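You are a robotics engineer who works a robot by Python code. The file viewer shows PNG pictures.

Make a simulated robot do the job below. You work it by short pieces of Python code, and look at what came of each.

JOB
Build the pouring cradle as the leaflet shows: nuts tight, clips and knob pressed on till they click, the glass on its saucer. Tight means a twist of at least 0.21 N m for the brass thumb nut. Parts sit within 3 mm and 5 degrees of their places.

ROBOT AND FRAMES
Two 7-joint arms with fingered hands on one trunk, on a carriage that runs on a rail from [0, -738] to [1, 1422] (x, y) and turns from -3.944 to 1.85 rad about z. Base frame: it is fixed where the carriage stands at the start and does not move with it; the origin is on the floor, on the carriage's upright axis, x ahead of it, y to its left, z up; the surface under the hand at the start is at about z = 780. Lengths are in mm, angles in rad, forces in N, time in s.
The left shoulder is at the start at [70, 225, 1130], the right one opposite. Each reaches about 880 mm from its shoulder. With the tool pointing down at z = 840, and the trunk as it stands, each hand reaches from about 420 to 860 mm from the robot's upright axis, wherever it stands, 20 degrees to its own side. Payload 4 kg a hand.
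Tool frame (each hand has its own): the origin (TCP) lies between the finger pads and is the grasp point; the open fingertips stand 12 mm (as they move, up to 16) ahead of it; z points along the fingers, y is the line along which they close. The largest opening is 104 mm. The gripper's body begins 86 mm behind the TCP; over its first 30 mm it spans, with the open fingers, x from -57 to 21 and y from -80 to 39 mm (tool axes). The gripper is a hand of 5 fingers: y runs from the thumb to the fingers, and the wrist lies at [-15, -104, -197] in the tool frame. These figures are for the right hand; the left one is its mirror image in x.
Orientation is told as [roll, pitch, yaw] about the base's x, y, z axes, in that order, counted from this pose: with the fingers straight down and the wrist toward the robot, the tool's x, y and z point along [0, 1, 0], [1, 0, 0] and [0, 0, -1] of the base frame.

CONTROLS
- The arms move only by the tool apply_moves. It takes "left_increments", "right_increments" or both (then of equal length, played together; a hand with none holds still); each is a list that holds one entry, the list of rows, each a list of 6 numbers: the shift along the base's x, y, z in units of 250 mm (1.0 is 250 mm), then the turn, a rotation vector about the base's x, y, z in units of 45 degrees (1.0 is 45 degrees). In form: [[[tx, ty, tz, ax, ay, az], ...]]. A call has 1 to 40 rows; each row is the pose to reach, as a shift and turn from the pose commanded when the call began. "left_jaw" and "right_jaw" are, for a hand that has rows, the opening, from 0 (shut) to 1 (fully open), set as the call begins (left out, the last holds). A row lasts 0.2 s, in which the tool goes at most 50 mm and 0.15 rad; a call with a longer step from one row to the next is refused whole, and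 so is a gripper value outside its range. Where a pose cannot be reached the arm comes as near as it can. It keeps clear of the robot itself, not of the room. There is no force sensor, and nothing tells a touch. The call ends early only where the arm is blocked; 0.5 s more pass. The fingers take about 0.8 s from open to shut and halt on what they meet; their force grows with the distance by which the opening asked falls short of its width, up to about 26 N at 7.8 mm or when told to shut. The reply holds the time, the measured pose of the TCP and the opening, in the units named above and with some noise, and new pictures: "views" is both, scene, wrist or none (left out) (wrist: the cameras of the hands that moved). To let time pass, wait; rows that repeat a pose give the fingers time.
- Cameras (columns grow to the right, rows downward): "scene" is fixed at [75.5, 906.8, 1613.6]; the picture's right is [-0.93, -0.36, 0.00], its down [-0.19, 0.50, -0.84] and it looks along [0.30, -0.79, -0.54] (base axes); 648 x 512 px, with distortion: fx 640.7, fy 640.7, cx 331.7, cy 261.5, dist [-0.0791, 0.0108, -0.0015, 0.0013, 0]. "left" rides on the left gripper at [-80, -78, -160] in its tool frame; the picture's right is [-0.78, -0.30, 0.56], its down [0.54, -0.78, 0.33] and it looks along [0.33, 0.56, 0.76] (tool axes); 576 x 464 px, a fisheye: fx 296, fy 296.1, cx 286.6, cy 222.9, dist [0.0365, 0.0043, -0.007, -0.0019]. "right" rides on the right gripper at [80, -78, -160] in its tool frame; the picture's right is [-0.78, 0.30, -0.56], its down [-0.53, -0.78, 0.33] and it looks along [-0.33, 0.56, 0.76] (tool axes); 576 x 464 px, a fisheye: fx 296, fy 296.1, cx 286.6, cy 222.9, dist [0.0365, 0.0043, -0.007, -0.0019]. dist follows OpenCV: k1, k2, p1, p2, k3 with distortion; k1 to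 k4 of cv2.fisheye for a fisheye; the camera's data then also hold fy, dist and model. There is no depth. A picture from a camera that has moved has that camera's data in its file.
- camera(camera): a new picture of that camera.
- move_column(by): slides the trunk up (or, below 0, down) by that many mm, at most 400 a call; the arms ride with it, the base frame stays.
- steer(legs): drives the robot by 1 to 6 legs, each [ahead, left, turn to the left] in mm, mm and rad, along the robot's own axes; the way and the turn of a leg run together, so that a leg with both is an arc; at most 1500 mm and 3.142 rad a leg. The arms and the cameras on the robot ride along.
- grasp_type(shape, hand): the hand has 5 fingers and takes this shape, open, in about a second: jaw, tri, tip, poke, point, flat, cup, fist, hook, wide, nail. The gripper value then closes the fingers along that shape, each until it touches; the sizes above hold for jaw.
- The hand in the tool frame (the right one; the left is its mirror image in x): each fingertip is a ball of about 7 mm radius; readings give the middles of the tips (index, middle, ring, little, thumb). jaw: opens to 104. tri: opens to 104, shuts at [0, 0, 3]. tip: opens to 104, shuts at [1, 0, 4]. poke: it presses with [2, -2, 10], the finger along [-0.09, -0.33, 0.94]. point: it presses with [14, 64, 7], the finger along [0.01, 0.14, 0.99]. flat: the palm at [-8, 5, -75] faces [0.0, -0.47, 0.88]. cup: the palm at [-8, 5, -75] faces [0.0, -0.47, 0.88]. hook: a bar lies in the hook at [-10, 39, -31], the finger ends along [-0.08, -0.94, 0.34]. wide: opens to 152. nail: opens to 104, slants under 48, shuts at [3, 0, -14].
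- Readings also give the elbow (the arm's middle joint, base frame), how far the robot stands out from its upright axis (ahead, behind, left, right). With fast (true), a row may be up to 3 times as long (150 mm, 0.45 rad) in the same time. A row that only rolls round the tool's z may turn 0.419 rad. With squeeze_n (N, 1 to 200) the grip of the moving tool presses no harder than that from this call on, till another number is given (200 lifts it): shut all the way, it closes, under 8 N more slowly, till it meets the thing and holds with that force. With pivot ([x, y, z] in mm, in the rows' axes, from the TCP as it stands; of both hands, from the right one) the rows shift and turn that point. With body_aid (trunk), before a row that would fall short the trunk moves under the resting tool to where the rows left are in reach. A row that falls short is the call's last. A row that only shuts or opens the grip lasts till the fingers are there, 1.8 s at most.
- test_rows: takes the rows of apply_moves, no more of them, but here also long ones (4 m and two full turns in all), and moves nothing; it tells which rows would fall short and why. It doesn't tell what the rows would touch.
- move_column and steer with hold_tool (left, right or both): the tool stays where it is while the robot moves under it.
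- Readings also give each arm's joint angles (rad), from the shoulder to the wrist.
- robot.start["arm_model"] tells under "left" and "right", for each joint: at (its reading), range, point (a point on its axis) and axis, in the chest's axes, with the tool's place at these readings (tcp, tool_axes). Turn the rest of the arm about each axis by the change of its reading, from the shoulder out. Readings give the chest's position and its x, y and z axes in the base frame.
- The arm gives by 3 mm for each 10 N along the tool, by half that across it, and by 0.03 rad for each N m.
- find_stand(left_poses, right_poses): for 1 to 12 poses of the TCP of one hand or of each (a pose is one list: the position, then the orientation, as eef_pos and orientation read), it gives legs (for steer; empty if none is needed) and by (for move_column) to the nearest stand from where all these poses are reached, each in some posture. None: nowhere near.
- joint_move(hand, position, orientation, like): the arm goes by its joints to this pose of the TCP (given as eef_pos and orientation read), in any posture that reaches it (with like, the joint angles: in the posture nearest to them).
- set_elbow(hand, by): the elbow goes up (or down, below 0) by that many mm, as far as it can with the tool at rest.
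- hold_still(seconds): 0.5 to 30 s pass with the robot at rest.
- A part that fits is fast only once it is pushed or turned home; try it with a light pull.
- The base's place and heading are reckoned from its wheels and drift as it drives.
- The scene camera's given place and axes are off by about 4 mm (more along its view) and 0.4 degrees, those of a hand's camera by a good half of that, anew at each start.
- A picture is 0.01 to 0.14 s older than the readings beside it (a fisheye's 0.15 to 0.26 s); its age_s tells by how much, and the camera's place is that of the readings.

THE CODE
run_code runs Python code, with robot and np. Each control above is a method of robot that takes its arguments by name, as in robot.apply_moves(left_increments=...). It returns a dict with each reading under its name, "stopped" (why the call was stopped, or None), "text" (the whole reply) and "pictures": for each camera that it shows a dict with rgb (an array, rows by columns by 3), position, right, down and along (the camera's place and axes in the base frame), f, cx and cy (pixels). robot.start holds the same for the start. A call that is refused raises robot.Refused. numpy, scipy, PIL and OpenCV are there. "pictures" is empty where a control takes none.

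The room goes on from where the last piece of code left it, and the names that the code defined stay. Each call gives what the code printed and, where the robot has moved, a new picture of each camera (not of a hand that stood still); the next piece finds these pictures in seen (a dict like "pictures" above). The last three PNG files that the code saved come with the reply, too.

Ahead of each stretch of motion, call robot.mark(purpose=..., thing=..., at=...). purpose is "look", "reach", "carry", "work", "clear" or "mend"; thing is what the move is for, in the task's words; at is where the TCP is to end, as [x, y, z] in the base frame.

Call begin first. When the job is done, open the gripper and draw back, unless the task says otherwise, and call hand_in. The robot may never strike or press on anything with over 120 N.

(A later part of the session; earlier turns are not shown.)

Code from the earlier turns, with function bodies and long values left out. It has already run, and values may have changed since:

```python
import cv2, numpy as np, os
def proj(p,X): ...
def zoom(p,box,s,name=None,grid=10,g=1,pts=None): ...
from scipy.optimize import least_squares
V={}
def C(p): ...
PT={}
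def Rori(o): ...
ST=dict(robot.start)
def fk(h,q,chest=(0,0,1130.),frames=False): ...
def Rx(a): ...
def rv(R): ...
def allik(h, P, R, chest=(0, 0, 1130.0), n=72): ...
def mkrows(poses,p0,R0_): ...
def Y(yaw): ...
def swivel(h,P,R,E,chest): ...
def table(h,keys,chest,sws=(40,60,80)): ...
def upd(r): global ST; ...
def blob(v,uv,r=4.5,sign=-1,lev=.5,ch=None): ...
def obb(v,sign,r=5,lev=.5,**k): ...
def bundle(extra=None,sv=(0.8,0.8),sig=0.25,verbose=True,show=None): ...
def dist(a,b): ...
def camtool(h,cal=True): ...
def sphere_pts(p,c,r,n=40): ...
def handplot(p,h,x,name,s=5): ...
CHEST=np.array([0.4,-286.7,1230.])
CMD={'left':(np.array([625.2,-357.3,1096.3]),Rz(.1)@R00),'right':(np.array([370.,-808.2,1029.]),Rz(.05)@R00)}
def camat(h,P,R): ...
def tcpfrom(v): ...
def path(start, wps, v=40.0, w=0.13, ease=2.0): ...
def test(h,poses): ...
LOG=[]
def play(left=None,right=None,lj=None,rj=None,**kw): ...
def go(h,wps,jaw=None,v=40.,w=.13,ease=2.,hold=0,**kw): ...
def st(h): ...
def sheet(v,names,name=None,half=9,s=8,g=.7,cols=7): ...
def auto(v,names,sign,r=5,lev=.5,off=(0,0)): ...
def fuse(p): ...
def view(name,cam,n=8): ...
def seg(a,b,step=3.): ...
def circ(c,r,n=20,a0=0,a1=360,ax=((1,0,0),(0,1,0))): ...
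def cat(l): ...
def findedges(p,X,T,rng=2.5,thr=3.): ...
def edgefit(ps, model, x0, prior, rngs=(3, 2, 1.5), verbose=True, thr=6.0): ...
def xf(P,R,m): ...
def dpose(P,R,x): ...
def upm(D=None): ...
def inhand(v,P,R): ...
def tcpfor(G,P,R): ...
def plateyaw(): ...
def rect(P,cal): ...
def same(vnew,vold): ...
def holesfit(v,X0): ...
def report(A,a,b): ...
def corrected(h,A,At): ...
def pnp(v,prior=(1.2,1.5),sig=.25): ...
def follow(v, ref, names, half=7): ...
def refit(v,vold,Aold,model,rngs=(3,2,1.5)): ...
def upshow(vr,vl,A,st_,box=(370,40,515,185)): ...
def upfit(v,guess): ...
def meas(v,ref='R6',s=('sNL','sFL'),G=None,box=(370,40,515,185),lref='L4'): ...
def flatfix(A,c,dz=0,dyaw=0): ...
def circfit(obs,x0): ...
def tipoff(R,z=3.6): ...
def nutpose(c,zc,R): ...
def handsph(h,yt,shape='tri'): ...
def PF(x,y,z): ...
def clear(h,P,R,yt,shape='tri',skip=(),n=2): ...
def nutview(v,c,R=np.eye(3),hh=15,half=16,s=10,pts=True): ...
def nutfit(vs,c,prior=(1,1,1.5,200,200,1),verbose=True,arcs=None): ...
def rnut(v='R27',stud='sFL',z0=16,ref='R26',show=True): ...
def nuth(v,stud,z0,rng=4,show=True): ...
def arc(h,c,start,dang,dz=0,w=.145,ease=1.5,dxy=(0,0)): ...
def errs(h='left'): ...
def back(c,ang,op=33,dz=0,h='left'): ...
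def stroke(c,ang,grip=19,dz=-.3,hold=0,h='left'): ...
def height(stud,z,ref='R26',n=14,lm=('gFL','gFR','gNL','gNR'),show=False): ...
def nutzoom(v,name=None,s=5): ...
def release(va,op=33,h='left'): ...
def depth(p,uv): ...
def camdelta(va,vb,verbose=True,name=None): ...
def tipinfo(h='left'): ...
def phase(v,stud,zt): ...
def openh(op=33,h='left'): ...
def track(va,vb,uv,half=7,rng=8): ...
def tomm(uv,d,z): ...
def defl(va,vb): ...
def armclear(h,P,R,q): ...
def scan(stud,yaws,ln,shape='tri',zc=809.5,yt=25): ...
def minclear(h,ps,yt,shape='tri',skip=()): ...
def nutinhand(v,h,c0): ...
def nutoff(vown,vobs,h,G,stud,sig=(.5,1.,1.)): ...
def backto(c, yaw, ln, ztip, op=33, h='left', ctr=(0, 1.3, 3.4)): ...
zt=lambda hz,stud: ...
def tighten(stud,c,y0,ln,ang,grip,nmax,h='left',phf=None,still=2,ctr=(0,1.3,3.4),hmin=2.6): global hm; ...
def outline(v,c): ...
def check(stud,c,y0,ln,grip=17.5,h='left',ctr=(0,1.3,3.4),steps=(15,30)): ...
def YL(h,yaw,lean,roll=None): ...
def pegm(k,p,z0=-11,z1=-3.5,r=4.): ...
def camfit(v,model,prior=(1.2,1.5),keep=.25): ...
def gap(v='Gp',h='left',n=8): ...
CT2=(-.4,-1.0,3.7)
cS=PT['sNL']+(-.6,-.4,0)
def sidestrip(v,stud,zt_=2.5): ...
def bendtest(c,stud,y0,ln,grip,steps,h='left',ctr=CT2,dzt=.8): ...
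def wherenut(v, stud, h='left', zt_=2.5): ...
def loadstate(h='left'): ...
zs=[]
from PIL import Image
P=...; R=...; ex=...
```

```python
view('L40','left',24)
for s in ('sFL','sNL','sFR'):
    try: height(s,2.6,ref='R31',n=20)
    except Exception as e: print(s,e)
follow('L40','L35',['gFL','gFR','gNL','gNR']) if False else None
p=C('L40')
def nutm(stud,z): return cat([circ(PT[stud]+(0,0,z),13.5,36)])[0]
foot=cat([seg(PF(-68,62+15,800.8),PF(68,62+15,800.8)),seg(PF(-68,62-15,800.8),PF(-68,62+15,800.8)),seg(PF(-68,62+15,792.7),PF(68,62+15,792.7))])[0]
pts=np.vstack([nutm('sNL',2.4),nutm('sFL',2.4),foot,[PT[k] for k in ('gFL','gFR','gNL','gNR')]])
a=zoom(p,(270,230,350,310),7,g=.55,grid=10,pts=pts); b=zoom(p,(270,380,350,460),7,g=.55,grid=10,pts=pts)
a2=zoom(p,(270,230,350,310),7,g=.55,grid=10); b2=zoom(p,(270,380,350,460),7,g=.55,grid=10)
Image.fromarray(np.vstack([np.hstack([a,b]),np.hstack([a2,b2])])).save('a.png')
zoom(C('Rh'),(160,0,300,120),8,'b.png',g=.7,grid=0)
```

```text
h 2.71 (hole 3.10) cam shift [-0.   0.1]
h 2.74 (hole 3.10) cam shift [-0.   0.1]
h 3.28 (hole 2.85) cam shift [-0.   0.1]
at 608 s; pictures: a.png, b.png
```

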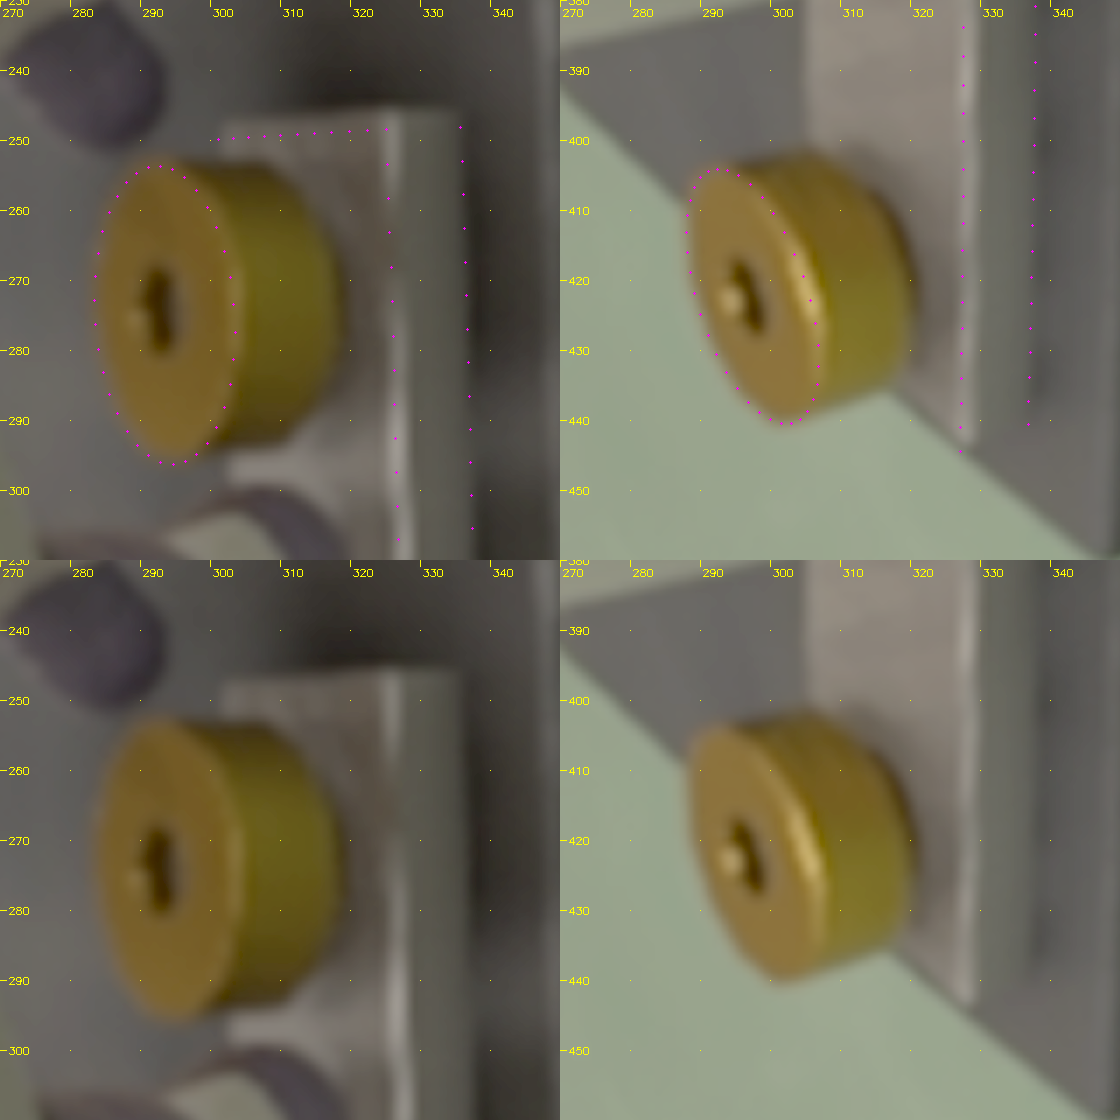

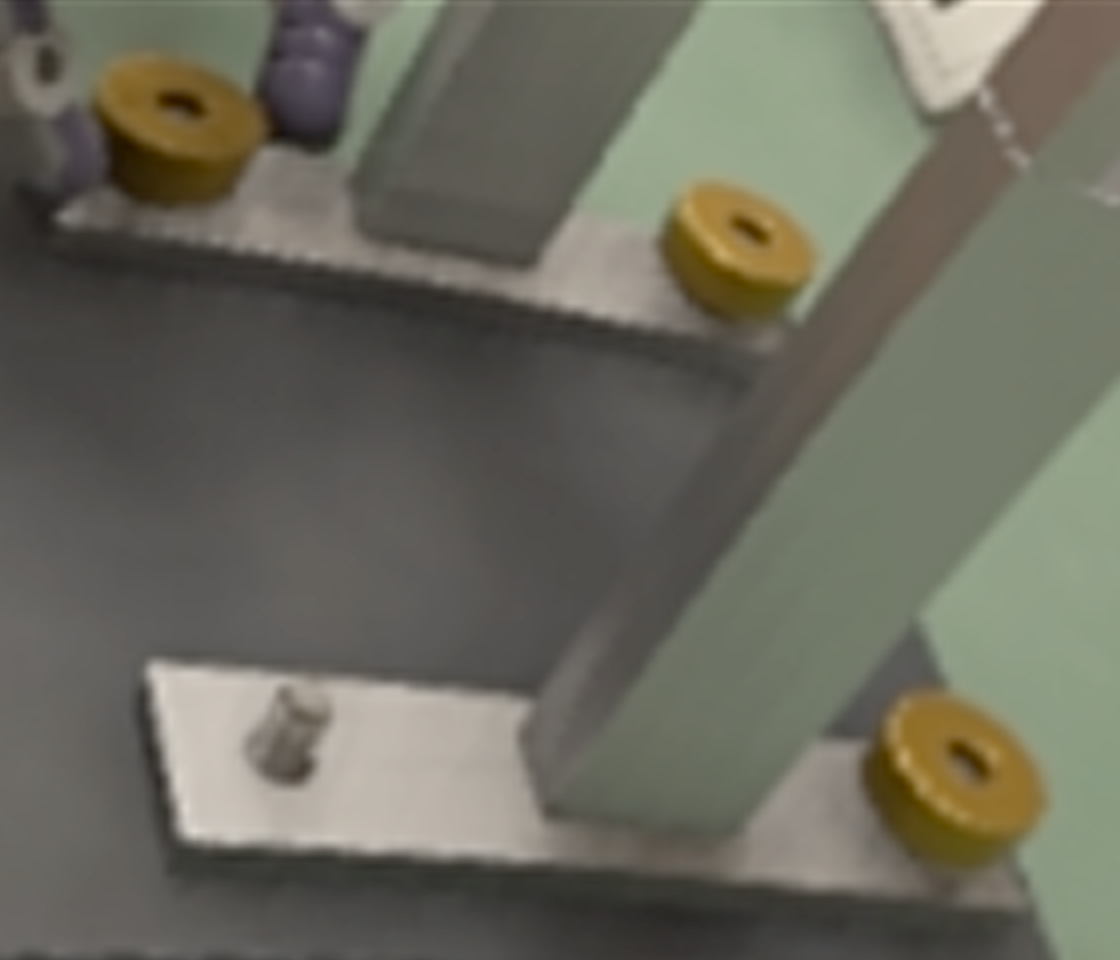

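```python
def silh(v,stud,zt_=2.6,hb=10.,show=True,c0=None):
    # phase of the 12-gon from the silhouette of an oblique view (far half of the top, near half of the band's bottom)
    p=C(v); g=(p['rgb'].astype(np.float32)/255)**2.2; yel=g[...,0]-g[...,2]*1.15
    c=(PT[stud]+(0,0,zt_)) if c0 is None else c0.copy()
    a0=np.arctan2(*(p['position']-c)[1::-1])
    th=a0+np.radians(np.r_[np.arange(-84,85,2.),np.arange(96,265,2.)]); near=np.cos(th-a0)>0
    def model(x,ph=None):
        r=13.5+x[3]+(0 if ph is None else 0)
        X=c+np.c_[r*np.cos(th)+x[0],r*np.sin(th)+x[1],x[2]-near*(hb+x[4])]
        return X
    x=np.zeros(5); T=np.c_[-np.sin(th),np.cos(th),0*th]; Nn=np.c_[np.cos(th),np.sin(th),0*th]
    for it,rg in enumerate((4.,3.,2.5,2.5)):
        X=model(x); u=proj(p,X); t=proj(p,X+T*.2)-u; t/=np.linalg.norm(t,axis=1)[:,None]; n=np.c_[-t[:,1],t[:,0]]
        dr=((proj(p,X+Nn*.2)-u)/.2*n).sum(1); n*=np.sign(dr)[:,None]; dr=np.abs(dr)
        o=np.arange(-rg-1,rg+1.01,.1); Q=(u[:,None]+o[None,:,None]*n[:,None]).astype(np.float32)
        I=cv2.remap(yel,Q[...,0],Q[...,1],cv2.INTER_CUBIC); ins=I[:,:10].mean(1); out=I[:,-10:].mean(1)
        d=o[10]+.1*np.clip((I[:,10:-10]-out[:,None])/(ins-out+1e-9)[:,None],-.1,1.2).sum(1)
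        ok=(ins>.3*np.median(ins))&(np.abs(out)<.35*ins); e=u+d[:,None]*n
        s=least_squares(lambda x:np.r_[(((proj(p,model(x))-e)*n).sum(1))[ok]/.3,x/(2,2,2,.3,.7)],x,loss='cauchy'); x=s.x
    res=((e-proj(p,model(x)))*n).sum(1)
    B=np.c_[[m*f(k*th) for m in (near,~near) for k,f in ((0,np.cos),(1,np.cos),(1,np.sin),(2,np.cos),(2,np.sin),(4,np.cos),(4,np.sin))]].T
    B=np.c_[dr*np.cos(12*th),dr*np.sin(12*th),B]
    s=least_squares(lambda k:np.r_[(B@k-res)[ok]/.1,k[2:]/.6],np.zeros(B.shape[1]),loss='cauchy'); k=s.x
    ph=np.degrees(np.arctan2(k[1],k[0]))/12%30
    print('%s phase %.1f amp %.2f n %d rms %.2f x %s'%(v,ph,np.hypot(k[0],k[1]),ok.sum(),np.median(np.abs((B@k-res)[ok])),x.round(1)))
    im=np.zeros((120,1080,3),np.uint8); r2=res-B[:,2:]@k[2:]
    for i in range(len(th)):
        xx=int(np.degrees(th[i])%360*3); cv2.circle(im,(xx,int(60-r2[i]*80)),2,(0,255,255) if ok[i] else (255,0,0),-1); cv2.circle(im,(xx,int(60-(B[i,:2]@k[:2])*80)),1,(255,255,255),-1)
    cv2.putText(im,v,(2,12),0,.5,(255,255,0))
    return ph,im
ims=[silh(v,'sNL')[1] for v in ['Gp','G5','G0','G1','G2','G3','G4','L40']]
Image.fromarray(np.vstack(ims)).save('a.png')
```

```text
Gp phase 18.6 amp 0.09 n 116 rms 0.04 x [-0.4 -0.3  0.2 -0.9  1.3]
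G5 phase 21.8 amp 0.10 n 108 rms 0.04 x [-1.1 -0.3 -0.3  0.2 -0.1]
G0 phase 25.8 amp 0.18 n 116 rms 0.07 x [ 0.  -0.2 -0.3 -0.4  0.7]
G1 phase 22.9 amp 0.11 n 114 rms 0.07 x [ 0.9  0.1  0.2 -0.6  0.9]
G2 phase 20.5 amp 0.04 n 112 rms 0.06 x [-0.1 -0.  -0.5 -0.6  1. ]
G3 phase 19.2 amp 0.14 n 118 rms 0.07 x [-0.2 -0.  -0.5 -0.6  0.8]
G4 phase 20.2 amp 0.12 n 114 rms 0.04 x [-0.5  0.1  0.   0.1 -0.1]
L40 phase 20.3 amp 0.09 n 115 rms 0.05 x [-0.5  0.1  0.   0.  -0.1]
at 608 s; pictures: a.png
```

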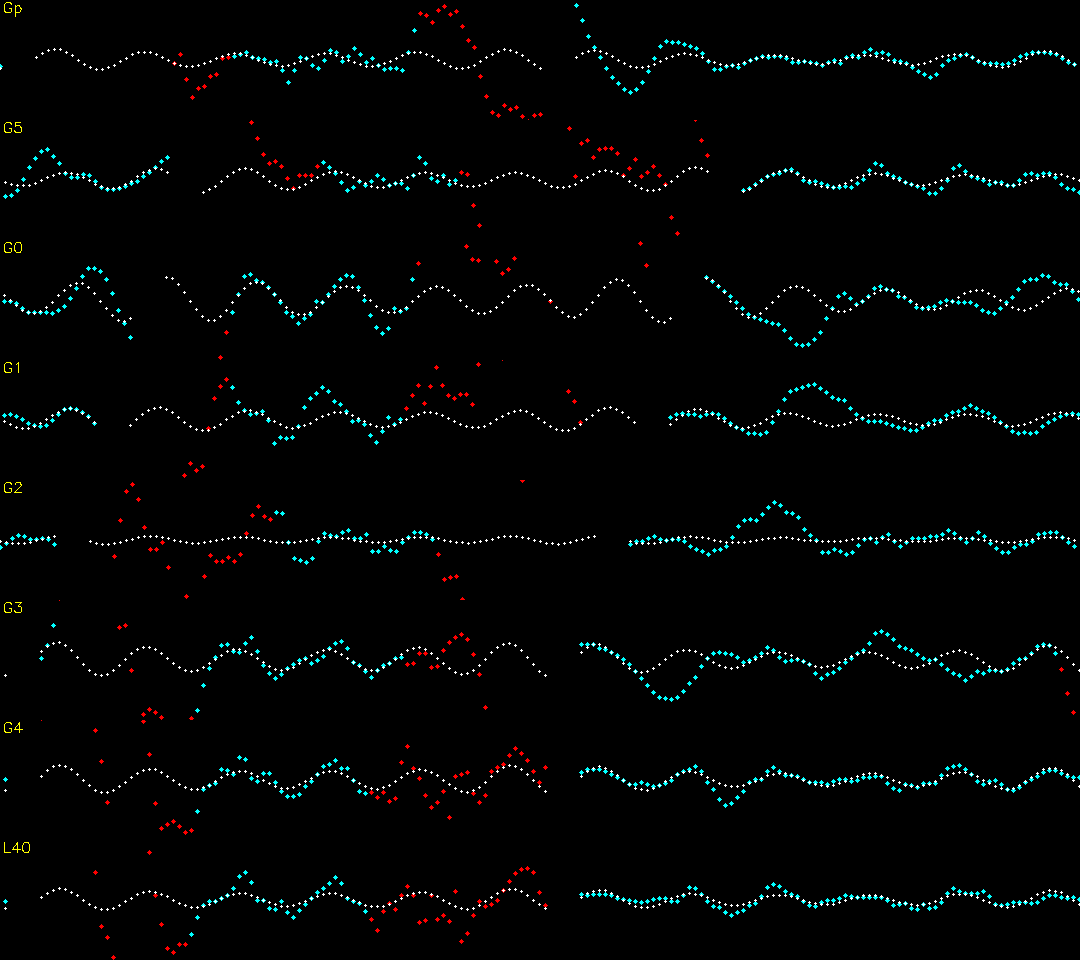

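```python
rows=[]
for r,c in LOG:
    if r.get('left_shape')!='tri' or r['left_width']>26 or r['t']<150: continue
    P,R=c['left']; yaw=np.degrees(np.arctan2(R[1,1],R[0,1]))
    Pf,Rf=fk('left',r['left_joint angles'],CHEST); e=(np.array(r['left_eef_pos'])+Pf)/2-P
    T=r['left_fingertips']
    rows.append('t%.0f P %s yaw %.0f w %.1f e %s rz %.0f %.0f i %s m %s th %s'%(r['t'],P.round(0),yaw,r['left_width'],(R.T@e).round(1),1e3*rv(Rf@R.T)[2],1e3*rv(Rori(r['left_orientation'])@R.T)[2],T[0][:2],T[1][:2],T[4][:2]))
print('\n'.join(rows))
for ln in (10,20,28):
    scan('sNL',(-80,-95,-110,-125,-140),ln,'tri',zc=810.5,yt=23)
```

```text
t152 P [ 546. -231.  814.] yaw -128 w 21.9 e [0.3 0.6 0.6] rz -2 -2 i [-9.6, 17.1] m [7.7, 18.1] th [0.0, -18.5]
t160 P [ 546. -231.  814.] yaw -128 w 23.1 e [-0.2  0.3 -0.7] rz -6 -4 i [-8.3, 18.1] m [9.2, 18.8] th [0.0, -17.1]
t168 P [ 546. -231.  814.] yaw -128 w 20.7 e [0.4 0.1 0.5] rz -0 1 i [-9.0, 17.5] m [9.4, 17.9] th [-0.6, -18.4]
t177 P [ 546. -231.  814.] yaw -128 w 19.9 e [ 0.9 -0.5  0.2] rz 2 -1 i [-8.8, 17.9] m [8.7, 18.1] th [0.0, -18.1]
t185 P [ 546. -231.  813.] yaw -128 w 21.7 e [0.6 0.6 0.2] rz -1 -1 i [-9.0, 18.5] m [9.5, 18.2] th [0.8, -17.9]
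t194 P [ 546. -231.  813.] yaw -128 w 22.0 e [ 0.7  0.  -0.1] rz -5 -4 i [-9.4, 17.6] m [9.0, 18.2] th [-0.1, -16.6]
t202 P [ 546. -231.  813.] yaw -128 w 21.7 e [ 0.4 -0.2  0.7] rz 1 3 i [-8.9, 17.8] m [8.9, 18.2] th [-0.6, -18.2]
t210 P [ 546. -231.  812.] yaw -128 w 22.5 e [ 1.2  0.6 -0.8] rz 2 3 i [-8.5, 18.0] m [9.5, 16.2] th [-2.0, -17.7]
t216 P [ 546. -231.  812.] yaw -128 w 18.8 e [-0.8  1.1 -0.7] rz 2 5 i [-9.8, 15.1] m [9.4, 17.0] th [-4.9, -17.2]
t222 P [ 545. -230.  812.] yaw -98 w 23.8 e [-0.7 -0.   1.2] rz 7 7 i [-8.8, 18.0] m [8.7, 18.1] th [-1.3, -17.6]
t224 P [ 545. -230.  812.] yaw -113 w 22.0 e [ 0.7  0.2 -0.6] rz 6 7 i [-8.8, 18.0] m [8.9, 16.6] th [-1.3, -17.6]
t225 P [ 546. -231.  812.] yaw -128 w 22.4 e [-1.3  0.9  0.3] rz -4 -2 i [-8.7, 16.1] m [8.2, 18.9] th [-1.8, -18.6]
t232 P [ 546. -231.  812.] yaw -128 w 22.1 e [-1.7 -0.2  1. ] rz 3 5 i [-8.4, 17.1] m [9.5, 19.0] th [-0.2, -16.6]
t237 P [ 544. -230.  812.] yaw -88 w 22.5 e [-0.7  0.1  0.4] rz -7 -2 i [-8.1, 16.8] m [9.6, 17.5] th [-1.3, -16.4]
t238 P [ 545. -230.  812.] yaw -96 w 21.4 e [-0.9  0.1  0.7] rz 1 2 i [-8.1, 15.9] m [9.7, 19.0] th [-1.8, -16.5]
t239 P [ 545. -230.  812.] yaw -104 w 22.0 e [-0.4  0.4  0.6] rz 3 3 i [-8.8, 17.0] m [9.4, 18.0] th [-3.6, -15.5]
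t240 P [ 545. -230.  812.] yaw -112 w 21.3 e [-1.4  0.7  1.1] rz 3 8 i [-8.8, 17.0] m [9.4, 18.0] th [-3.7, -16.6]
t241 P [ 545. -231.  812.] yaw -120 w 21.5 e [-0.  -0.6  2.5] rz 7 10 i [-8.7, 18.1] m [9.4, 18.0] th [0.4, -15.7]
t242 P [ 546. -231.  812.] yaw -128 w 18.5 e [3.3 3.1 1. ] rz -1 1 i [-9.6, 16.6] m [8.6, 14.0] th [9.1, -13.5]
t247 P [ 544. -231.  813.] yaw -68 w 21.4 e [-0.3  0.2  0.3] rz 0 -0 i [-8.8, 15.4] m [7.7, 18.0] th [-1.0, -17.1]
t248 P [ 544. -231.  815.] yaw -68 w 22.1 e [-1.2  0.2  1.2] rz -2 -0 i [-9.7, 16.7] m [9.6, 18.8] th [0.7, -17.3]
t249 P [ 544. -231.  817.] yaw -68 w 21.5 e [-1.5  0.2  2.9] rz -1 -0 i [-9.7, 16.7] m [9.6, 18.8] th [0.5, -17.2]
t250 P [ 544. -231.  819.] yaw -68 w 21.6 e [-1.2 -0.8  4.3] rz -1 -0 i [-9.7, 16.7] m [9.6, 18.8] th [0.5, -17.2]
t250 P [ 544. -231.  813.] yaw -68 w 21.9 e [-0.8  0.4  0.2] rz -1 -0 i [-9.7, 16.7] m [8.6, 19.2] th [0.0, -18.2]
t252 P [ 544. -230.  813.] yaw -88 w 21.9 e [ 0.6  0.3 -0.7] rz 5 6 i [-8.1, 17.6] m [8.7, 16.9] th [-2.2, -17.0]
t253 P [ 545. -230.  813.] yaw -108 w 23.0 e [-1.5  0.2  0.7] rz 7 8 i [-9.8, 15.9] m [9.9, 18.2] th [-2.2, -17.0]
t255 P [ 546. -231.  813.] yaw -128 w 22.0 e [ 1.8  0.8 -0.3] rz -1 -0 i [-8.5, 18.1] m [9.0, 15.0] th [3.8, -16.5]
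t262 P [468. -96. 794.] yaw -42 w 20.6 e [-0.3 -0.5  0.3] rz -2 4 i [-9.0, 15.5] m [9.0, 16.1] th [-0.9, -19.0]
t265 P [ 552. -357.  830.] yaw -42 w 20.0 e [0.  0.2 0.4] rz 0 3 i [-9.1, 16.9] m [9.0, 16.1] th [-1.6, -21.1]
t267 P [ 553. -356.  819.] yaw -42 w 19.4 e [ 0.9  0.2 -1. ] rz -0 3 i [-9.0, 16.2] m [9.0, 16.1] th [-1.6, -21.1]
t270 P [ 550. -356.  819.] yaw -126 w 18.7 e [0.1 0.1 0.5] rz -5 -4 i [-9.0, 16.2] m [9.0, 16.1] th [-0.7, -19.2]
t277 P [ 553. -355.  818.] yaw -126 w 21.8 e [-0.9  0.3  0.7] rz 3 5 i [-9.0, 17.8] m [9.0, 18.6] th [0.0, -18.3]
t284 P [ 553. -355.  818.] yaw -126 w 22.7 e [-0.2  1.5  0.1] rz -3 0 i [-9.2, 17.6] m [8.6, 16.3] th [0.1, -18.5]
t291 P [ 553. -355.  818.] yaw -126 w 21.0 e [-0.1  0.1  0. ] rz -1 -1 i [-9.9, 17.1] m [9.4, 16.2] th [-0.5, -17.0]
t298 P [ 553. -355.  818.] yaw -126 w 22.3 e [-0.6  0.8  1.1] rz -2 2 i [-8.3, 17.1] m [9.1, 17.1] th [-1.5, -18.0]
t306 P [ 553. -355.  817.] yaw -126 w 21.2 e [-0.6  0.8  0. ] rz -2 2 i [-8.7, 16.9] m [9.2, 17.1] th [-0.1, -18.0]
t314 P [ 553. -355.  817.] yaw -126 w 21.5 e [0.8 0.1 1.2] rz 1 -1 i [-9.5, 18.4] m [8.8, 17.6] th [-0.1, -18.0]
t321 P [ 553. -355.  817.] yaw -126 w 20.9 e [0.2 0.  1.6] rz -1 1 i [-8.8, 18.3] m [8.6, 16.4] th [0.6, -17.1]
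t330 P [ 553. -355.  816.] yaw -126 w 21.7 e [ 0.  -0.9  0.9] rz 2 2 i [-8.7, 17.4] m [9.9, 17.3] th [-0.1, -16.9]
t337 P [ 553. -355.  816.] yaw -126 w 20.4 e [-0.   0.8  0.2] rz 3 5 i [-9.4, 17.1] m [8.6, 17.5] th [-0.2, -18.5]
t345 P [ 553. -355.  816.] yaw -126 w 22.3 e [-0.5  0.   0.3] rz 1 3 i [-9.2, 18.0] m [8.7, 17.7] th [-0.1, -17.1]
t352 P [ 553. -355.  816.] yaw -126 w 22.5 e [-0.4  0.8  1.3] rz 3 4 i [-9.0, 17.9] m [9.2, 16.7] th [0.6, -18.5]
t361 P [ 553. -355.  815.] yaw -126 w 21.3 e [0.7 0.2 0.9] rz -1 -1 i [-8.8, 17.1] m [8.2, 18.2] th [-0.3, -17.2]
t368 P [ 553. -355.  815.] yaw -126 w 21.1 e [-0.5  0.7  1.1] rz -1 -1 i [-8.7, 17.7] m [8.7, 17.7] th [0.3, -19.6]
t375 P [ 553. -355.  815.] yaw -126 w 22.0 e [0.5 0.8 1.1] rz -4 -1 i [-9.5, 18.3] m [8.9, 17.9] th [0.7, -18.0]
t383 P [ 553. -355.  814.] yaw -126 w 21.3 e [-0.2  0.6  1.9] rz -4 -2 i [-8.7, 17.1] m [9.1, 18.1] th [0.0, -19.2]
t390 P [ 553. -355.  814.] yaw -126 w 22.2 e [0.1 0.5 2.2] rz -3 0 i [-9.1, 18.0] m [8.0, 17.7] th [0.0, -17.8]
t398 P [ 553. -355.  814.] yaw -126 w 20.6 e [-0.5  0.5  1. ] rz 3 4 i [-8.3, 17.7] m [9.4, 16.9] th [-1.3, -16.5]
t406 P [ 553. -355.  814.] yaw -126 w 20.0 e [0.4 0.4 1.4] rz -1 0 i [-8.9, 18.5] m [8.2, 16.3] th [2.2, -18.0]
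t413 P [ 553. -355.  814.] yaw -126 w 20.1 e [1.  1.4 0.1] rz 1 1 i [-9.0, 17.3] m [8.1, 15.2] th [2.0, -18.9]
t419 P [ 552. -355.  814.] yaw -91 w 21.0 e [ 2.7 -0.1  1.5] rz 5 6 i [-9.1, 18.3] m [10.4, 14.7] th [0.1, -16.8]
t421 P [ 553. -355.  814.] yaw -121 w 20.7 e [2.8 0.8 0.5] rz 8 9 i [-9.1, 18.3] m [8.7, 16.4] th [2.1, -17.2]
sNL 10 -80 -7.9:colL/curl 5.2:footL/idx 9.4:plate/idx | margin 0.57 elbow bend 1.94 arm 89
sNL 10 -95 -3.9:colL/curl 3.6:footL/idx 9.4:plate/idx | margin 0.65 elbow bend 1.86 arm 81
sNL 10 -110 -4.6:colL/palm 1.9:footL/idx 9.4:plate/idx | margin 0.75 elbow bend 1.76 arm 73
sNL 10 -125 -7.4:colL/palm 2.9:footL/idx 9.4:plate/idx | margin 0.85 elbow bend 1.66 arm 65
sNL 10 -140 -15.8:colL/palm 3.6:footL/thumb 9.4:plate/idx | margin 0.91 elbow bend 1.56 arm 53
sNL 20 -80 -0.1:colL/curl 4.2:footL/idx 7.9:plate/idx | margin 0.48 elbow bend 2.03 arm 104
sNL 20 -95 2.5:footL/idx 3.6:colL/curl 7.9:plate/idx | margin 0.55 elbow bend 1.96 arm 97
sNL 20 -110 0.5:footL/idx 7.9:plate/idx 8.8:colL/curl | margin 0.64 elbow bend 1.87 arm 88
sNL 20 -125 1.5:footL/idx 7.9:plate/idx 10.6:colL/palm | margin 0.75 elbow bend 1.76 arm 80
sNL 20 -140 3.2:footL/idx 4.1:colL/palm 7.9:plate/idx | margin 0.86 elbow bend 1.65 arm 71
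sNL 28 -80 4.0:footL/idx 7.4:colL/curl 7.6:plate/idx | margin 0.44 elbow bend 2.08 arm 121
sNL 28 -95 2.4:footL/idx 7.6:plate/idx 10.5:colL/curl | margin 0.50 elbow bend 2.01 arm 114
sNL 28 -110 0.3:footL/idx 7.6:plate/idx 13.7:colL/curl | margin 0.59 elbow bend 1.92 arm 105
sNL 28 -125 1.0:footL/idx 7.6:plate/idx 17.2:colL/thumb | margin 0.71 elbow bend 1.81 arm 96
sNL 28 -140 2.7:footL/thumb 7.6:plate/idx 11.7:colL/thumb | margin 0.83 elbow bend 1.68 arm 87
at 608 s; pictures: none, as the robot has not moved
```

```python
def keep(name,r,cam):
    p=dict(r['pictures'][cam]); p['cam']=cam; p['st']={k:v for k,v in ST.items() if k not in('pictures','arm_model','text')}
    q=dict(V['L1' if cam=='left' else 'R1']); q.pop('dv',None); q.pop('raw',None); q.pop('f32',None); q.pop('chest',None); q.update(p); V[name]=q; fuse(q)
def firm(c,stud,y0,y1,ln,grip,h='left',ctr=CT2,dzt=.8,op=35):
    backto(c,y0,ln,zt(2.6,stud)+dzt,op=op,ctr=ctr,h=h)
    ps=arc(h,c,CMD[h],y1-y0,ease=1)
    r=play(**{h:[CMD[h]]*2+ps+[ps[-1]],h[0]+'j':grip/102},views='wrist'); keep('Qi',r,h); print(loadstate(h))
    view('Qg',h,12); openh(op,h); view('Qo',h,20)
    camdelta('Qi','Qo'); camdelta('Qg','Qo'); silh('Qo',stud)
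print(cS-PT['sNL'], CMD['left'][0]+CMD['left'][1]@np.array(CT2)-PT['sNL'])
c=CMD['left'][0]+CMD['left'][1]@np.array(CT2)
robot.mark(purpose='work',thing='brass thumb nut',at=[440,-238,815])
cN=PT['sNL']+(-.5,-.1,0)
firm(cN,'sNL',-92,-128,32,18.8)
Image.fromarray(np.hstack([zoom(C(v),(250,215,350,335),4,g=.55,grid=20) for v in ('Qi','Qg','Qo')])).save('a.png')
```

```text
[-0.6 -0.4  0. ] [ 0.   -1.19 -1.3 ]
hand x -0.2 y 0.4 z -0.2 | index [-0.7, 16.3, 4.1] thumb [-1.7, -20.0, 3.3] w 22.3
hand moved [-0.18 -0.2  -0.14] turned mrad [ 0.37  0.02 -2.68] sd [0.09 0.24 0.1 ] n 120 med 0.08
hand moved [-0.17 -0.2  -0.13] turned mrad [ 0.42  0.16 -2.74] sd [0.08 0.21 0.1 ] n 120 med 0.07
Qo phase 21.4 amp 0.10 n 105 rms 0.03 x [-1.1 -0.5  0.7  0.   0.3]
at 614 s; pictures: scene, left, a.png
```

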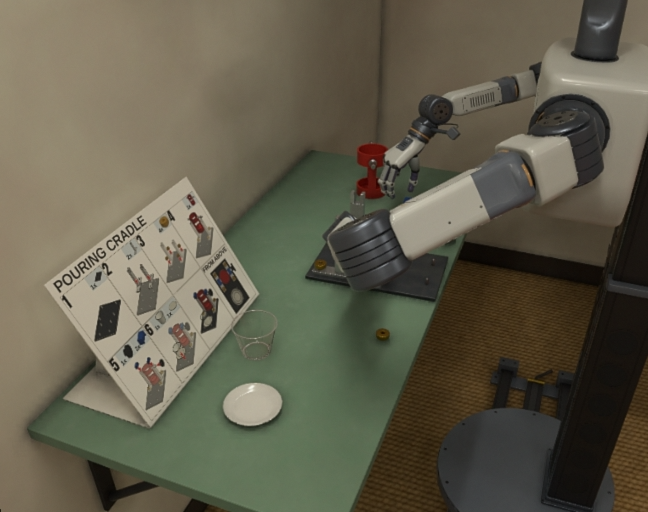

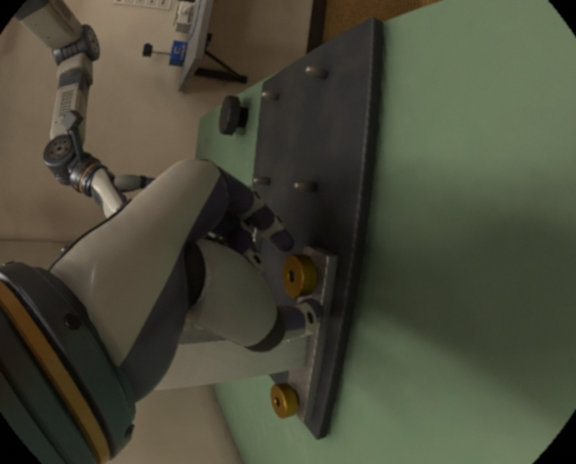

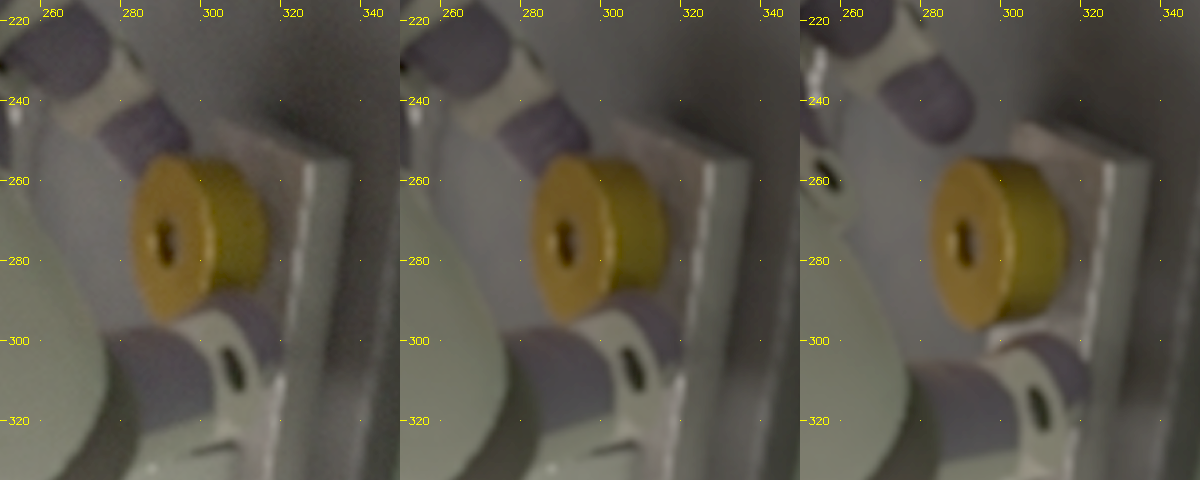

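```python
h='left'
CT3=(0,1.3,3.4)
def pinch(c,zc,R,ctr=CT3): return np.array([c[0],c[1],zc])-R@np.array(ctr,float),R
A1=pinch(cN+(-8,2,0),840,YL(h,-112,28)); 
for dx,dy,z,ya,ln in ((-15,5,850,-105,22),(-25,5,850,-100,22),(-25,5,845,-105,25),(-30,0,850,-105,20)):
    A=pinch(cN+(dx,dy,0),z,YL(h,ya,ln)); print(dx,dy,z,ya,ln,clear(h,*A,59,'tri',n=3),'|',clear(h,*A,59,'tip',n=3))
for ln in (16,18,20):
    for y in (-100,-106,-112,-120,-128,-134):
        A=pinch(cN,811.3,YL(h,y,ln)); print(ln,y,clear(h,*A,24,'tri',skip=('sNL',),n=3),'|',clear(h,*A,17.5,'tri',skip=('sNL',),n=2))
```

```text
-15 5 850 -105 22 21.4:colL/curl 40.7:gFL/idx 49.0:plate/idx | 21.4:colL/curl 45.6:gFL/idx 51.6:plate/idx
-25 5 850 -100 22 30.4:colL/curl 40.3:gFL/idx 49.0:plate/idx | 30.4:colL/curl 44.5:gFL/idx 51.6:plate/idx
-25 5 845 -105 25 34.1:colL/curl 34.2:gFL/idx 43.5:plate/idx | 34.1:colL/curl 38.4:gFL/idx 46.5:plate/idx
-30 0 850 -105 20 35.7:colL/curl 39.7:gFL/idx 47.2:plate/idx | 35.7:colL/curl 43.0:gFL/idx 49.6:plate/idx
16 -100 2.1:colL/curl 2.6:footL/idx 9.1:plate/idx | 1.1:footL/idx 2.1:colL/curl
16 -106 1.9:footL/idx 4.1:colL/curl 9.1:plate/idx | 1.1:footL/idx 4.1:colL/curl
16 -112 1.6:footL/idx 5.9:colL/curl 9.1:plate/idx | 1.1:footL/idx 5.9:colL/curl
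16 -120 2.1:footL/idx 4.4:colL/palm 9.1:plate/idx | 1.1:footL/idx 4.4:colL/palm
16 -128 1.9:colL/palm 3.0:footL/idx 9.1:plate/idx | 1.3:footL/idx 1.9:colL/palm
16 -134 -0.8:colL/palm 3.7:footL/idx 9.1:plate/idx | -0.8:colL/palm 1.4:footL/idx
18 -100 2.4:footL/idx 3.5:colL/curl 8.8:plate/idx | 0.8:footL/idx 3.5:colL/curl
18 -106 1.6:footL/idx 5.8:colL/curl 8.8:plate/idx | 0.8:footL/idx 5.8:colL/curl
18 -112 1.3:footL/idx 7.6:colL/curl 8.8:plate/idx | 0.8:footL/idx 7.6:colL/curl
18 -120 1.8:footL/idx 8.5:colL/palm 8.8:plate/idx | 0.8:footL/idx 8.5:colL/palm
18 -128 2.8:footL/idx 5.6:colL/palm 8.8:plate/idx | 1.0:footL/idx 5.6:colL/palm
18 -134 3.4:footL/idx 3.5:colL/palm 8.8:plate/idx | 1.1:footL/idx 3.5:colL/palm
20 -100 2.1:footL/idx 5.1:colL/curl 8.5:plate/idx | 0.5:footL/idx 5.1:colL/curl
20 -106 1.4:footL/idx 7.2:colL/curl 8.5:plate/idx | 0.5:footL/idx 7.2:colL/curl
20 -112 1.0:footL/idx 8.5:plate/idx 9.1:colL/curl | 0.5:footL/idx 8.5:plate/idx
20 -120 1.5:footL/idx 8.5:plate/idx 11.0:colL/curl | 0.5:footL/idx 8.5:plate/idx
20 -128 2.5:footL/idx 8.5:plate/idx 9.5:colL/palm | 0.7:footL/idx 8.5:plate/idx
20 -134 3.2:footL/idx 7.3:colL/palm 8.5:plate/idx | 0.8:footL/idx 7.3:colL/palm
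at 614 s; pictures: none, as the robot has not moved
```

```python
h='left'
robot.mark(purpose='mend',thing='brass thumb nut',at=[440,-238,814])
A0=pinch(cN+(-2,0,0),828,YL(h,-120,30)); A1=pinch(cN+(-14,3,0),842,YL(h,-107,22))
ps=path(CMD[h],[A0,A1],v=16,w=.1); print(minclear(h,ps,25,'tip',skip=('sNL',)),clear(h,*A1,59,'tri'))
play(left=ps); upd(robot.grasp_type(shape='tri',hand='left'))
A2=pinch(cN+(-1,0,0),828,YL(h,-105,19)); A3=pinch(cN,811.3,YL(h,-104,18))
ps=path(CMD[h],[A2+(8,),A3+(9,)]); print(minclear(h,ps,24,'tri',skip=('sNL',)))
play(left=[CMD[h]]+ps+[ps[-1]],lj=35/102); view('Qo',h,16); print(loadstate(h),ST['left_fingertips'])
silh('Qo','sNL')
zoom(C('Qo'),(240,205,360,335),6,'a.png',g=.55,grid=20,pts=circ(PT['sNL']+(0,0,2.6),13.5,36)[0])
Pt,Rt=tcpfrom('Qo'); print(Pt-CMD[h][0])
```

```text
6.9:footL/thumb 21.0:colL/curl 34.4:gFL/idx
1.9:footL/idx
hand x -0.4 y -0.0 z -0.6 | index [-9.7, 24.7, 4.4] thumb [-0.9, -24.8, 3.5] w 35.9 [[-9.7, 24.7, 4.4], [9.1, 24.8, 4.0], [25.4, -6.6, -55.1], [36.0, -8.1, -61.9], [-0.9, -24.8, 3.5]]
Qo phase 21.3 amp 0.07 n 107 rms 0.06 x [-0.3 -0.4  1.   0.1  0.2]
[-0.67  0.14 -0.38]
at 621 s; pictures: scene, left, a.png
```

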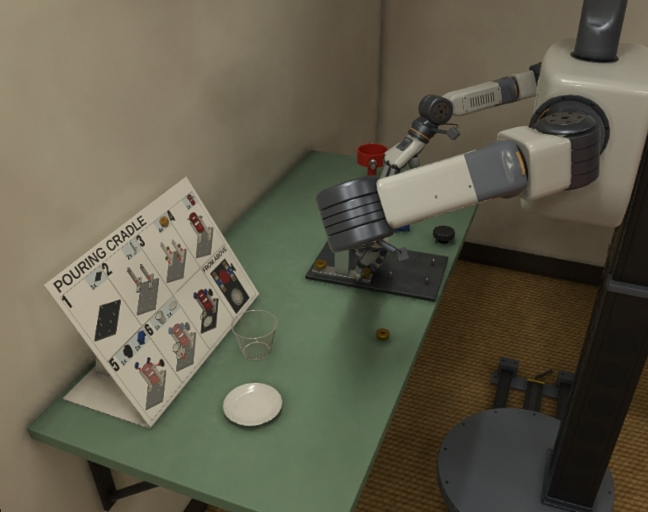

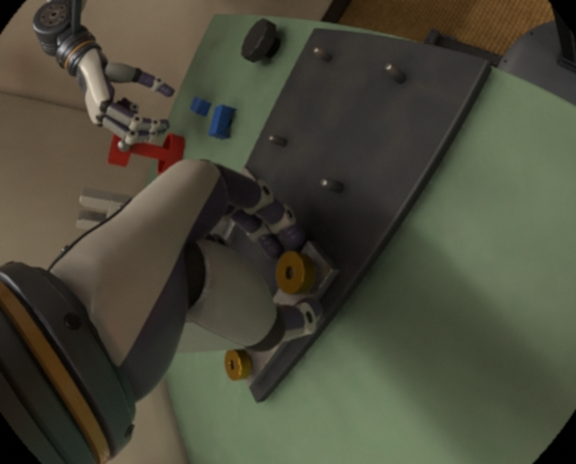

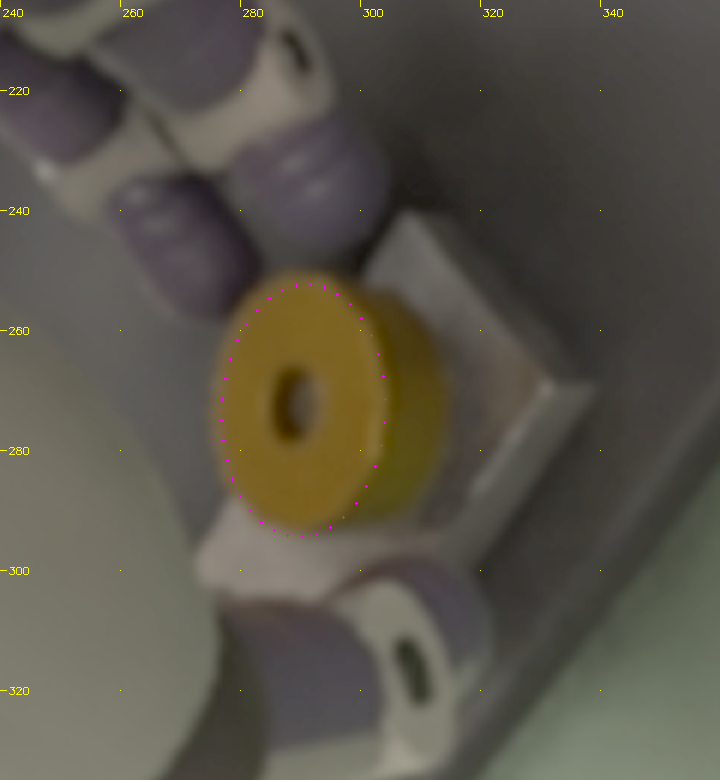

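```python
def firm2(c,stud,ang,grip,h='left',op=35):
    ps=arc(h,c,CMD[h],-ang,ease=1)
    r=play(**{h:[CMD[h]]*3+ps+[ps[-1]],h[0]+'j':grip/102}); print(loadstate(h),ST[h+'_fingertips'][1])
    view('Qg',h,12); openh(op,h); view('Qo',h,20)
    x=camdelta('Qg','Qo'); silh('Qo',stud)
    box=(250,215,350,335) if h=='left' else (225,218,325,338)
    Image.fromarray(np.hstack([zoom(C(v),box,5,g=.55,grid=20) for v in ('Qg','Qo')])).save('a.png'); return x
robot.mark(purpose='work',thing='brass thumb nut',at=[440,-238,814])
firm2(cN,'sNL',22,16.3)
phase('Qo','sNL',2.6)
```

```text
hand x 3.6 y -0.6 z -1.1 | index [-7.5, 21.5, 4.7] thumb [-3.9, -17.1, 2.4] w 21.2 [9.0, 15.2, 3.0]
hand moved [-3.89  3.01 -0.5 ] turned mrad [  7.07   7.19 -19.69] sd [0.11 0.3  0.11] n 120 med 0.13
Qo phase 20.9 amp 0.10 n 122 rms 0.04 x [-0.7 -0.1  0.4  0.2 -0.1]
Qo phase 19.9 amp 0.07 n 71;
at 625 s; pictures: scene, left, a.png
```

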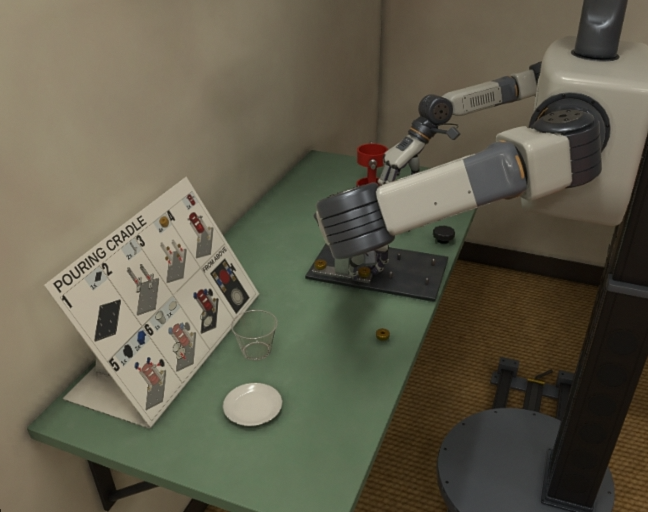

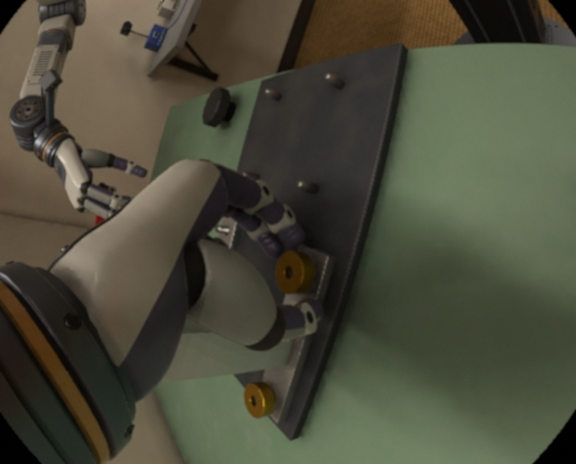

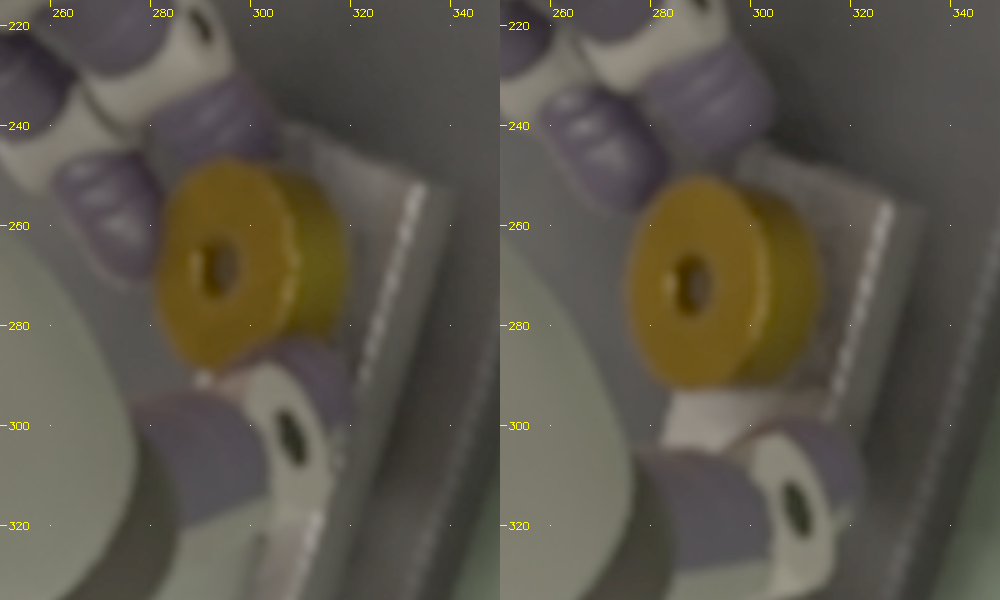

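```python
np.set_printoptions(precision=2,suppress=True,linewidth=200)
ts=[r['t'] for r,c in LOG]
def jac(h,q):
    P,R,ax,pt=fk(h,q,CHEST,True); return np.array([np.r_[np.cross(ax[i],P-pt[i]),ax[i]] for i in range(7)]).T,P,R
def ev(i,j):
    a,b=LOG[i][0],LOG[j][0]; qa=np.array(a['left_joint angles']); qb=np.array(b['left_joint angles'])
    J,P,R=jac('left',qb); d=J@(qa-qb)
    print('t%.0f-%.0f dq(mrad)'%(a['t'],b['t']),1e3*(qa-qb),'tool d',R.T@d[:3],'rot',1e3*R.T@d[3:],'eef',R.T@(np.array(a['left_eef_pos'])-b['left_eef_pos']),1e3*R.T@rv(Rori(a['left_orientation'])@Rori(b['left_orientation']).T))
n=len(LOG)
ev(n-2,n-1)
for i in range(n-1):
    a,b=LOG[i],LOG[i+1]
    if a[0]['t']>200 and np.allclose(a[1]['left'][0],b[1]['left'][0],atol=.01) and abs(a[0]['left_width']-b[0]['left_width'])>7: ev(i,i+1)
i0=[i for i,t in enumerate(ts) if 246.5<t<251]
for i in i0: 
    r,c=LOG[i]; P,R=c['left']; Pf,Rf=fk('left',r['left_joint angles'],CHEST); print(r['t'],R.T@(Pf-P),1e3*R.T@rv(Rf@R.T),r['left_joint angles'])
P,R=CMD['left']; w=np.array([7.07,7.19,-19.69])*1e-3
print('tool frame',R.T@np.array([-3.89,3.01,-.5]),R.T@w*1e3,'about wrist',R.T@np.cross(w,-R@np.array([15,-104,-197])))
print(robot.start['arm_model']['left'])
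```

```text
t624-625 dq(mrad) [ 1.  0.  0.  1. -7. 22. 16.] tool d [ 4.75 -0.44  0.24] rot [  4.6   12.09 -20.55] eef [ 5.02 -0.41  1.22] [  6.63  10.02 -23.09]
t210-212 dq(mrad) [ 0. -2.  0.  0.  4.  5. -2.] tool d [ 1.72  1.76 -0.41] rot [-3.3   5.67 -0.3 ] eef [ 0.4   0.65 -1.67] [-2.96  4.    0.43]
t216-218 dq(mrad) [-2.  3.  2.  4.  2.  2.  2.] tool d [-0.53  0.84  0.39] rot [-4.73  0.06 -2.54] eef [ 0.3   1.13 -1.46] [-5.5   0.02 -3.27]
t225-226 dq(mrad) [-2.  2.  2.  5.  0.  1.  2.] tool d [-0.6   1.34  0.43] rot [-3.21 -0.43  0.45] eef [-0.47  1.61 -1.44] [-0.99  0.    0.14]
t232-234 dq(mrad) [-2.  3.  2.  2.  2. -4. -3.] tool d [-1.55  0.2   0.34] rot [-5.24 -1.81  3.06] eef [-0.85 -0.95 -0.79] [-5.8   0.99  1.83]
t236-237 dq(mrad) [0. 0. 0. 0. 0. 2. 2.] tool d [ 0.32  0.23 -0.1 ] rot [-0.97  0.19 -2.65] eef [-0.57 -0.31 -0.52] [ 1.84 -0.01 -1.27]
t242-243 dq(mrad) [ 0. -5.  6. -2.  2.  5. -5.] tool d [ 3.82  2.97 -2.02] rot [-5.16 12.13  2.17] eef [ 4.74  4.95 -1.28] [-8.06  6.01  0.15]
t246-247 dq(mrad) [ 2. -2. -2.  0. -2.  0.  5.] tool d [-0.18  0.5  -0.17] rot [ 1.64  0.04 -0.93] eef [ 0.5  -0.22 -0.17] [ 2.69  0.01 -2.4 ]
t255-256 dq(mrad) [ 0. -1.  2. -3.  0.  0. -2.] tool d [ 0.86 -0.29 -0.49] rot [-0.77  2.54 -0.78] eef [1.23 0.08 0.13] [-2.12  0.   -0.72]
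t260-262 dq(mrad) [2. 0. 0. 0. 0. 0. 0.] tool d [ 0.53  0.64 -0.83] rot [-1.48  1.34  0.1 ] eef [ 0.2  -0.06 -0.21] [0. 0. 0.]
t390-392 dq(mrad) [ 0. -2.  0.  0.  1.  0. -3.] tool d [ 0.38  1.45 -0.3 ] rot [-1.42  2.22  4.06] eef [-0.25  1.9  -0.28] [-1.85 -0.    2.14]
t398-399 dq(mrad) [-2. -2.  0. -2.  0.  0. -2.] tool d [-0.2   1.04  0.95] rot [-1.1  -0.31  1.66] eef [-0.5   0.04  1.14] [-0.93  2.    1.07]
t406-407 dq(mrad) [-2. -4.  1. -8.  2. -2. -3.] tool d [0.1  0.8  0.67] rot [-3.15 -1.46 -0.94] eef [0.97 0.85 1.34] [-2.    0.    0.14]
t413-415 dq(mrad) [ 2. -2.  2. -1.  3.  0. -3.] tool d [ 1.38  1.29 -1.91] rot [-3.61  4.52  1.95] eef [1.89 3.23 0.57] [-4.85  4.    2.33]
t421-423 dq(mrad) [ 0. -4.  4. -7.  1.  3. -1.] tool d [ 2.21  0.93 -0.97] rot [-3.48  4.22 -5.31] eef [ 4.61  1.67 -0.12] [-3.12  2.02 -1.79]
t438-440 dq(mrad) [0. 0. 0. 0. 0. 0. 0.] tool d [0. 0. 0.] rot [0. 0. 0.] eef [-0.13 -0.05  0.04] [0. 0. 0.]
t588-590 dq(mrad) [ 1.  0.  5. -2. -2. -1.  4.] tool d [3.27 0.13 0.68] rot [ 1.78  2.67 -8.51] eef [ 3.52 -0.58  1.55] [ 0.09  7.21 -5.81]
t595-597 dq(mrad) [ 2. 10. -7. 12. -4. -1.  7.] tool d [-5.15  1.31 -2.12] rot [-1.07 -9.43  0.47] eef [-7.8   0.29 -4.94] [ 1.35 -8.96 -0.32]
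t606-608 dq(mrad) [-2.  0.  0.  0.  0.  2.  0.] tool d [-0.46  0.43  0.52] rot [-0.18  0.12 -1.87] eef [0.32 0.15 0.21] [-1.38  0.97  0.31]
t613-614 dq(mrad) [ 0.  0. -1.  0. -2.  4.  6.] tool d [ 0.12 -0.26  0.33] rot [ 1.95 -0.65 -5.28] eef [ 0.07 -0.06  0.04] [ 2.96  0.12 -2.86]
t624-625 dq(mrad) [ 1.  0.  0.  1. -7. 22. 16.] tool d [ 4.75 -0.44  0.24] rot [  4.6   12.09 -20.55] eef [ 5.02 -0.41  1.22] [  6.63  10.02 -23.09]
247.3 [ 0.33  0.21 -0.24] [-3.04  0.63  0.06] [1.344, 0.55, -1.911, 1.422, 1.953, -0.536, -0.576]
248.1 [-0.66 -0.12  1.27] [ 0.69 -0.3   2.22] [1.347, 0.55, -1.913, 1.426, 1.95, -0.539, -0.571]
248.8 [-1.47  0.16  3.2 ] [ 0.46 -3.52  0.83] [1.347, 0.55, -1.913, 1.428, 1.95, -0.539, -0.567]
249.6 [-1.52 -1.15  5.11] [ 3.7  -4.01  0.87] [1.349, 0.552, -1.915, 1.431, 1.948, -0.541, -0.564]
250.4 [-0.78  0.7   0.43] [-0.49 -1.06  0.95] [1.342, 0.548, -1.909, 1.422, 1.948, -0.539, -0.571]
tool frame [-4.83 -0.15 -1.04] [-4.66 -9.97 19.19] about wrist [-3.96  0.63 -0.63]
{'at': [1.51128, -0.05358, -0.9334, 1.2692, 0.66008, -1.84185, 0.94771], 'range': [[-1.15192, 2.96706], [-0.40143, 2.56563], [-2.56563, 2.56563], [0.03491, 2.51327], [-2.86234, 2.86234], [-2.00713, 2.00713], [-3.00197, 3.00197]], 'point': [[70.0, 155.0, 0.0], [70.0, 225.0, 0.0], [171.6, 219.5, -6.0], [408.7, 190.7, -8.2], [457.4, 114.4, 43.6], [520.2, -55.8, 163.8], [553.3, -55.8, 119.8]], 'axis': [[0.0, -1.0, 0.0], [0.0594, 0.0, 0.9982], [-0.9968, 0.0536, 0.0593], [-0.0796, -0.5943, -0.8003], [-0.2888, 0.7822, -0.5521], [-0.6479, -0.5842, -0.4888], [-0.6018, -0.0007, 0.7986]], 'slides': [False, False, False, False, False, False, False], 'tcp': [624.7, -70.7, -33.5], 'tool_axes': [[-0.001, 1.0, 0.0001], [1.0, 0.001, 0.0], [0.0, 0.0001, -1.0]]}
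at 625 s; pictures: none, as the robot has not moved
```

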